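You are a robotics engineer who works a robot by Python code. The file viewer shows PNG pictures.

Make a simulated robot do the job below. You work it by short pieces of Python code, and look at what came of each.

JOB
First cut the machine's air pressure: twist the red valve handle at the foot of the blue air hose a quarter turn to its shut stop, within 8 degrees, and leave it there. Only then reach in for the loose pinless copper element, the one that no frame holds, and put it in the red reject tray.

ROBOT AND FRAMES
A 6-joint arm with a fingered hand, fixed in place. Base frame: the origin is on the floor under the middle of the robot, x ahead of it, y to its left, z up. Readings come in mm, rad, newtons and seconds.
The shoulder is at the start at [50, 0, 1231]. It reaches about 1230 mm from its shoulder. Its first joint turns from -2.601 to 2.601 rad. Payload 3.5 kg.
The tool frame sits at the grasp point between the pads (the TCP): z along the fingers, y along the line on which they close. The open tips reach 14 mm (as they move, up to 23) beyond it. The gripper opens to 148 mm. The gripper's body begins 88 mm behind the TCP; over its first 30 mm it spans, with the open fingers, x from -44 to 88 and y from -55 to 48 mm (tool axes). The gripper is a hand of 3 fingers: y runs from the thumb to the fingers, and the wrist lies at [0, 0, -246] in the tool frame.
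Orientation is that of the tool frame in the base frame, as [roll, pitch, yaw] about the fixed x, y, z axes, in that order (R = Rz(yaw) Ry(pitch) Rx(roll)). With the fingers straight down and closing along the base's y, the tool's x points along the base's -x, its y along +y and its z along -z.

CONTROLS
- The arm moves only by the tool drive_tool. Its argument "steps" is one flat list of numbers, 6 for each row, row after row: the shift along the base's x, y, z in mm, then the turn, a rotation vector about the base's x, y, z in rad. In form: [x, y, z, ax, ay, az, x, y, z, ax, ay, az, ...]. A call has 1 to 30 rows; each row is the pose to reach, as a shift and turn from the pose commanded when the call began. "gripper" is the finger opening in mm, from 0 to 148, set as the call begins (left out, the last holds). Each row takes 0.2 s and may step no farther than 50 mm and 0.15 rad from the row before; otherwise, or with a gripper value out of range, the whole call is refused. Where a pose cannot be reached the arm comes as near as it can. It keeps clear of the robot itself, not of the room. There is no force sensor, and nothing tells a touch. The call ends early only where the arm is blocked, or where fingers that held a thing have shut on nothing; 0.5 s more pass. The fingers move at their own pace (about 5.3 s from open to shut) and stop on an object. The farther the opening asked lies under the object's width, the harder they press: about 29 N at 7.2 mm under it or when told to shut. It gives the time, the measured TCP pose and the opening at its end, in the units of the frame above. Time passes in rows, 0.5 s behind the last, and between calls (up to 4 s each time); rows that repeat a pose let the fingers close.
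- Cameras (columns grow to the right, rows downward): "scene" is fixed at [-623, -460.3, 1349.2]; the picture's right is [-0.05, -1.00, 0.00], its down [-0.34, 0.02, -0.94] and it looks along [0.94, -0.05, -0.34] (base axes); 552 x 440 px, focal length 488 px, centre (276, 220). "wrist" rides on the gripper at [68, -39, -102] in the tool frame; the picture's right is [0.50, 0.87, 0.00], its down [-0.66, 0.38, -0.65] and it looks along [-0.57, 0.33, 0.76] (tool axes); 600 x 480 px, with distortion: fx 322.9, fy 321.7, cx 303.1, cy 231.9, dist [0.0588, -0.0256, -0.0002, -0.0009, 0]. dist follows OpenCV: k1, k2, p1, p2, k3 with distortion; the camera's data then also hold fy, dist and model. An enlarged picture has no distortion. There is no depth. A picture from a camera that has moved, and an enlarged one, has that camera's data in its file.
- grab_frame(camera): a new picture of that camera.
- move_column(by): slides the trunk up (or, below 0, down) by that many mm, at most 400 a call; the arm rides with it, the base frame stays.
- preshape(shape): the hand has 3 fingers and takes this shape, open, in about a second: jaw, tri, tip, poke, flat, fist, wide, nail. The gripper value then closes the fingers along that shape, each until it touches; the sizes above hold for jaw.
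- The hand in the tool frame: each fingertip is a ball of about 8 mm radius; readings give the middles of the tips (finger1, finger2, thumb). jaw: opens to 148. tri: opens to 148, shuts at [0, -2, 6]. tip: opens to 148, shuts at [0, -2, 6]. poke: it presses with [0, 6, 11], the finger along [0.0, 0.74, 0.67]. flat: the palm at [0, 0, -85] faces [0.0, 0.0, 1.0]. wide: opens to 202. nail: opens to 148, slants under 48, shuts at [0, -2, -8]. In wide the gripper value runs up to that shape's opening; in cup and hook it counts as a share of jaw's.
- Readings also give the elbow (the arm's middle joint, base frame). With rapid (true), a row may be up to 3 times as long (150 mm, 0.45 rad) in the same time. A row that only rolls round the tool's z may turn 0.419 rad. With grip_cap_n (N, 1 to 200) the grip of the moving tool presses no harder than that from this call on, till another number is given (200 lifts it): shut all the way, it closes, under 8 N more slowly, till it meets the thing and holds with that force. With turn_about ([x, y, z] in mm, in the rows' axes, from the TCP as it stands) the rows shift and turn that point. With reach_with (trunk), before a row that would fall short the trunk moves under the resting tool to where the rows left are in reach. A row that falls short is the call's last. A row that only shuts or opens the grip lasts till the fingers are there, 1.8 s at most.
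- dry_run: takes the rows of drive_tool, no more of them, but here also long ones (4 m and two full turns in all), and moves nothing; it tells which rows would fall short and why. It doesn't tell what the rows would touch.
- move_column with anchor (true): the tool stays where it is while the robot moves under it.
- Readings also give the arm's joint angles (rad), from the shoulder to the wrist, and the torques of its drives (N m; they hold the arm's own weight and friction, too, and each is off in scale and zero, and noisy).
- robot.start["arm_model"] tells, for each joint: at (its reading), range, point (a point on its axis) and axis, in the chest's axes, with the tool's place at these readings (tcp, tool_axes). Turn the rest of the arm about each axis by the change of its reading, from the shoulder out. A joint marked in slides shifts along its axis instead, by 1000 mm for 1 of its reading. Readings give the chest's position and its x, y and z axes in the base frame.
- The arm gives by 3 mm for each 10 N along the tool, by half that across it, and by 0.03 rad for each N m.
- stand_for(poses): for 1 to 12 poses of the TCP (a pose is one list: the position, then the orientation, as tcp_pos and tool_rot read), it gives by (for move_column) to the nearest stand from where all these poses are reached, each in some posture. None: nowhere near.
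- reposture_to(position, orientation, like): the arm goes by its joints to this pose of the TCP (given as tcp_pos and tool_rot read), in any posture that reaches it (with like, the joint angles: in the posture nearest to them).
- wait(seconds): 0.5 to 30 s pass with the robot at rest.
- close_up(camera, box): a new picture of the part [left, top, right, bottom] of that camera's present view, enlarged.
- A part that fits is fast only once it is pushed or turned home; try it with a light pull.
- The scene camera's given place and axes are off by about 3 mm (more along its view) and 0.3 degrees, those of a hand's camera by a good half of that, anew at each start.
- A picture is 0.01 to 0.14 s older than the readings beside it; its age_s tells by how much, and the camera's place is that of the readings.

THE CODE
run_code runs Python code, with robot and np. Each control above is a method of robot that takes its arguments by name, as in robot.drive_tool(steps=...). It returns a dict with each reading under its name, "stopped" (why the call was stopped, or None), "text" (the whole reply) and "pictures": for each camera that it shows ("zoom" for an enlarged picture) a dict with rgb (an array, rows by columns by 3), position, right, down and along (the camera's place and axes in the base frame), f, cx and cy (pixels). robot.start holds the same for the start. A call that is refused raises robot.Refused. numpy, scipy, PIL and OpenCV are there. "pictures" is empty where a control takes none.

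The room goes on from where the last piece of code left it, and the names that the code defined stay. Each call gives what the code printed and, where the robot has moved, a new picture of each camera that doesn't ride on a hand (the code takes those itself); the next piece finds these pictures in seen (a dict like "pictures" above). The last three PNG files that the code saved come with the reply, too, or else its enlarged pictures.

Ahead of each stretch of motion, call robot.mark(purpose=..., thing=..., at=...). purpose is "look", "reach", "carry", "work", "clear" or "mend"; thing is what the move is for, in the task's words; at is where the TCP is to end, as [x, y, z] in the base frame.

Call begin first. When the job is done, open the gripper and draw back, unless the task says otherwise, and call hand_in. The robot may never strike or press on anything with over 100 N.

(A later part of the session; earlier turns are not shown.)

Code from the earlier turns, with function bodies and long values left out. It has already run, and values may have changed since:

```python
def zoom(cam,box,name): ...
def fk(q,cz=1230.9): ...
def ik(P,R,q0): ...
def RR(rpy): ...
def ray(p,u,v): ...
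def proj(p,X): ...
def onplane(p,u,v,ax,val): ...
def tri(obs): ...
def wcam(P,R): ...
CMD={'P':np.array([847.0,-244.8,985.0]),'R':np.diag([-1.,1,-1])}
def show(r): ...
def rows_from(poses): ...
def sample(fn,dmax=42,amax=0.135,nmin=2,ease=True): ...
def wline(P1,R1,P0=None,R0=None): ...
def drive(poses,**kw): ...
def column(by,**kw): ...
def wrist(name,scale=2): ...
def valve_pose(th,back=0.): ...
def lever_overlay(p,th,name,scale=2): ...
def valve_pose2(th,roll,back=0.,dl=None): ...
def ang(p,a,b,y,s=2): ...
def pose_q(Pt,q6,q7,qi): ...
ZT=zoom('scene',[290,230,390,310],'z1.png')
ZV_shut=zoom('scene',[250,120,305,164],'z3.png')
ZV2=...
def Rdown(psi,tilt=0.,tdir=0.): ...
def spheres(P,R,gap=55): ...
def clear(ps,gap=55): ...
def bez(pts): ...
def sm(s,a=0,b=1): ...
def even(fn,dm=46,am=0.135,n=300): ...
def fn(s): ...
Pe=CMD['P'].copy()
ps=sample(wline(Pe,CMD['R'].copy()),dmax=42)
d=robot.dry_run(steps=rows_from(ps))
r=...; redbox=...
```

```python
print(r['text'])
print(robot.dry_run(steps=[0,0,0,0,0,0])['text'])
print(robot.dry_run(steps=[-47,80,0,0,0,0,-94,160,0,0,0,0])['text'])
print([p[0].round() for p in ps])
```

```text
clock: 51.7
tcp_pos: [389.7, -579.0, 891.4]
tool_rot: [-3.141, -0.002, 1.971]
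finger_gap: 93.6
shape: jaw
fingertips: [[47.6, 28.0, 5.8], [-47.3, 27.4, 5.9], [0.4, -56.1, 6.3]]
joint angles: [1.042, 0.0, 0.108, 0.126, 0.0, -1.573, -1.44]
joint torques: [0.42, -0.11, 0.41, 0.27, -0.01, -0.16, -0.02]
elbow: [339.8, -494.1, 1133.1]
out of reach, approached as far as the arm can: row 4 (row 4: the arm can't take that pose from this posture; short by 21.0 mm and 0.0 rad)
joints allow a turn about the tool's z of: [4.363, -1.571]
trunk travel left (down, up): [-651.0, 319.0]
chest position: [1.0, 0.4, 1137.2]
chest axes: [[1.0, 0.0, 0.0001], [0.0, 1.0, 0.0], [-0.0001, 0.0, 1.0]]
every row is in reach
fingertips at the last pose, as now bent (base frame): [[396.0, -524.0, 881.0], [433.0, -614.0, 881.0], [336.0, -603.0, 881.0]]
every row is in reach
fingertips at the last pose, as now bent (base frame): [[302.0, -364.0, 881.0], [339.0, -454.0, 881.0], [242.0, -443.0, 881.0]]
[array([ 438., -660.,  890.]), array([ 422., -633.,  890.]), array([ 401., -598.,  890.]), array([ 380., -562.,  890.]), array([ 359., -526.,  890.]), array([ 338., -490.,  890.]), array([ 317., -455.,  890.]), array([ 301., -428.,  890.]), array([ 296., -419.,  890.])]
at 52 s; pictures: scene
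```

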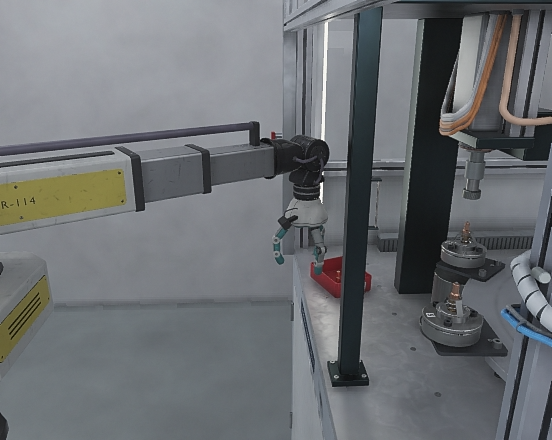

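```python
CMD['P'][:2]=[390,-579]
ps=sample(wline(Pe,CMD['R'].copy()),dmax=24); print(len(ps))
robot.mark(purpose='clear',thing='red reject tray',at=[float(x) for x in Pe])
r=drive(ps); print(r['text'])
ZV3=zoom('scene',[250,120,305,164],'z1.png'); ZT2=zoom('scene',[290,230,390,310],'z2.png')
print(redbox(ZV_shut),redbox(ZV3)); print(redbox(ZT),redbox(ZT2))
```

```text
10
stopped None | t 53.2 P [353.7, -518.5, 891.7] rot [-3.141, -0.002, 1.971] gap 98.9
 q [1.042, 0.0, 0.072, 0.089, 0.0, -1.573, -1.442] tau [-0.09, -0.1, -0.02, 0.06, -0.02, -0.18, 0.01] chest [1.1, 0.3, 1137.2] tips [[49.7, 28.8, 6.5], [-50.1, 28.7, 5.1], [0.4, -58.2, 5.5]]
clock: 53.2
tcp_pos: [353.7, -518.5, 891.7]
tool_rot: [-3.141, -0.002, 1.971]
finger_gap: 98.9
shape: jaw
fingertips: [[49.7, 28.8, 6.5], [-50.1, 28.7, 5.1], [0.4, -58.2, 5.5]]
joint angles: [1.042, 0.0, 0.072, 0.089, 0.0, -1.573, -1.442]
joint torques: [-0.09, -0.1, -0.02, 0.06, -0.02, -0.18, 0.01]
elbow: [300.7, -434.2, 1137.5]
out of reach, approached as far as the arm can: row 5 (row 5: the arm can't take that pose from this posture; short by 23.0 mm and 0.0 rad)
joints allow a turn about the tool's z of: [4.363, -1.571]
trunk travel left (down, up): [-651.0, 319.0]
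chest position: [1.1, 0.3, 1137.2]
chest axes: [[1.0, 0.0, 0.0], [0.0, 1.0, 0.0001], [0.0, -0.0001, 1.0]]
z1.png (440, 552, 3) {'position': array([-623. , -460.3, 1349.2]), 'right': array([-0.055, -0.999,  0.   ]), 'down': array([-0.338,  0.019, -0.941]), 'along': array([ 0.939, -0.052, -0.339]), 'f': 4877.0, 'cx': 261.0, 'cy': 1000.0, 'age_s': 0.042}
z2.png (440, 552, 3) {'position': array([-623. , -460.3, 1349.2]), 'right': array([-0.055, -0.999,  0.   ]), 'down': array([-0.338,  0.019, -0.941]), 'along': array([ 0.939, -0.052, -0.339]), 'f': 2682.4, 'cx': -76.0, 'cy': -55.0, 'age_s': 0.042}
(np.int64(213), np.int64(251), np.int64(115), np.int64(393)) (np.int64(213), np.int64(251), np.int64(115), np.int64(180))
(np.int64(114), np.int64(450), np.int64(144), np.int64(370)) (np.int64(114), np.int64(449), np.int64(144), np.int64(370))
at 53 s; pictures: scene, z1.png, z2.png
```

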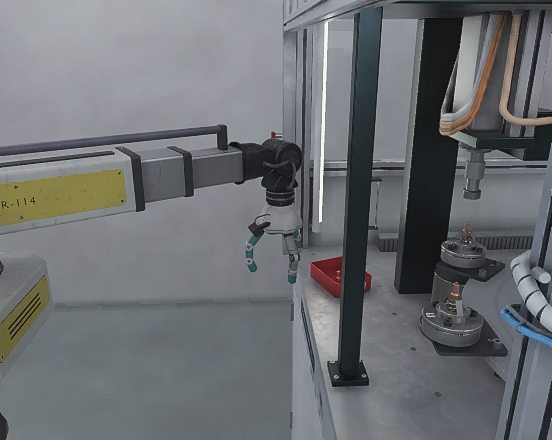

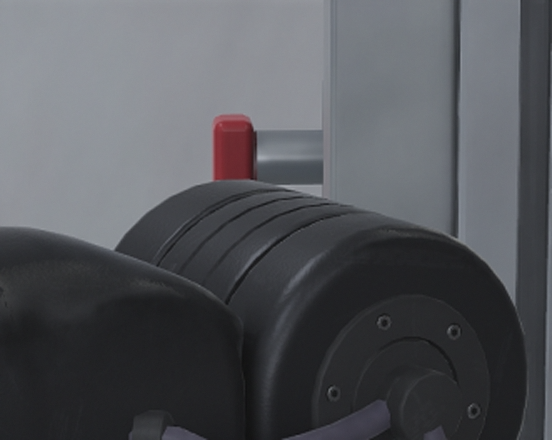

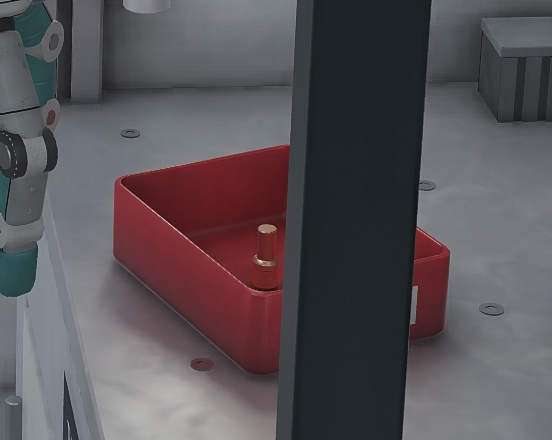

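```python
CMD['P'][:2]=[354,-519]
Pe=CMD['P'].copy(); Pe[:2]=[354,-429]
ps=sample(wline(Pe,CMD['R'].copy()),dmax=24); print(len(ps),robot.dry_run(steps=rows_from(ps))['text'])
robot.mark(purpose='clear',thing='red reject tray',at=[float(x) for x in Pe])
r=drive(ps); print([l for l in r['text'].splitlines() if 'reach' in l])
ZV3=zoom('scene',[250,120,305,164],'z1.png'); ZT2=zoom('scene',[290,230,390,310],'z2.png')
print(redbox(ZV_shut),redbox(ZV3)); print(redbox(ZT),redbox(ZT2))
```

```text
6 every row is in reach
fingertips at the last pose, as now bent (base frame): [[360.0, -373.0, 885.0], [399.0, -465.0, 886.0], [299.0, -453.0, 885.0]]
stopped None | t 54.8 P [352.5, -428.8, 890.7] rot [-3.141, -0.004, 1.971] gap 98.9
 q [0.958, 0.0, 0.035, 0.051, 0.0, -1.573, -1.358] tau [0.46, -0.1, 0.13, 0.16, 0.06, -0.18, -0.04] chest [1.1, 0.3, 1137.2] tips [[49.7, 28.8, 6.5], [-50.1, 28.7, 5.1], [0.4, -58.2, 5.5]]
[]
z1.png (440, 552, 3) {'position': array([-623. , -460.3, 1349.2]), 'right': array([-0.055, -0.999,  0.   ]), 'down': array([-0.338,  0.019, -0.941]), 'along': array([ 0.939, -0.052, -0.339]), 'f': 4877.0, 'cx': 261.0, 'cy': 1000.0, 'age_s': 0.085}
z2.png (440, 552, 3) {'position': array([-623. , -460.3, 1349.2]), 'right': array([-0.055, -0.999,  0.   ]), 'down': array([-0.338,  0.019, -0.941]), 'along': array([ 0.939, -0.052, -0.339]), 'f': 2682.4, 'cx': -76.0, 'cy': -55.0, 'age_s': 0.085}
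(np.int64(213), np.int64(251), np.int64(115), np.int64(393)) (np.int64(212), np.int64(251), np.int64(115), np.int64(394))
(np.int64(114), np.int64(450), np.int64(144), np.int64(370)) (np.int64(114), np.int64(449), np.int64(144), np.int64(370))
at 55 s; pictures: scene, z1.png, z2.png
```

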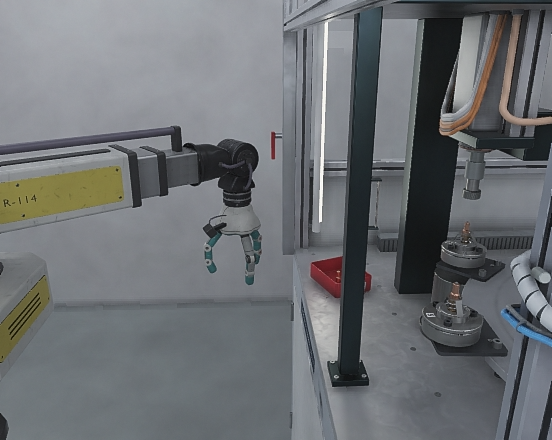

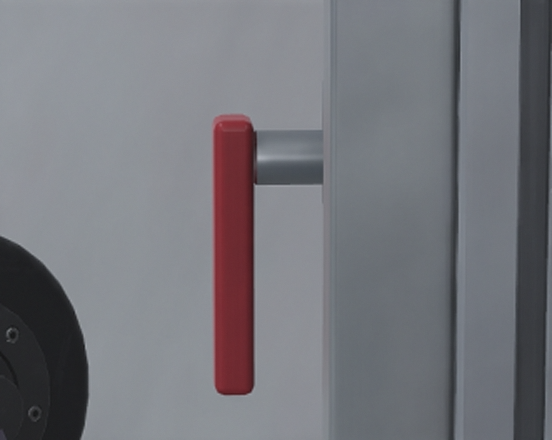

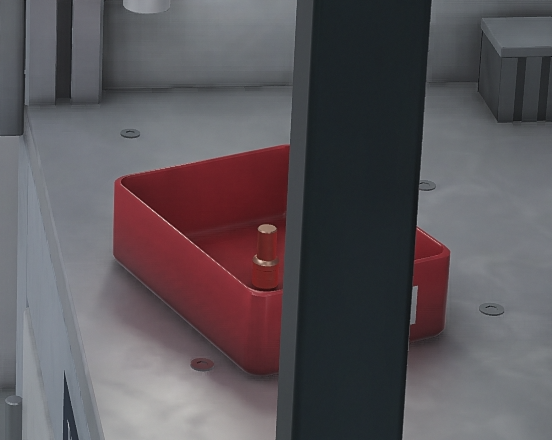

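Request:
hand_in()

```text
Handed in.
```

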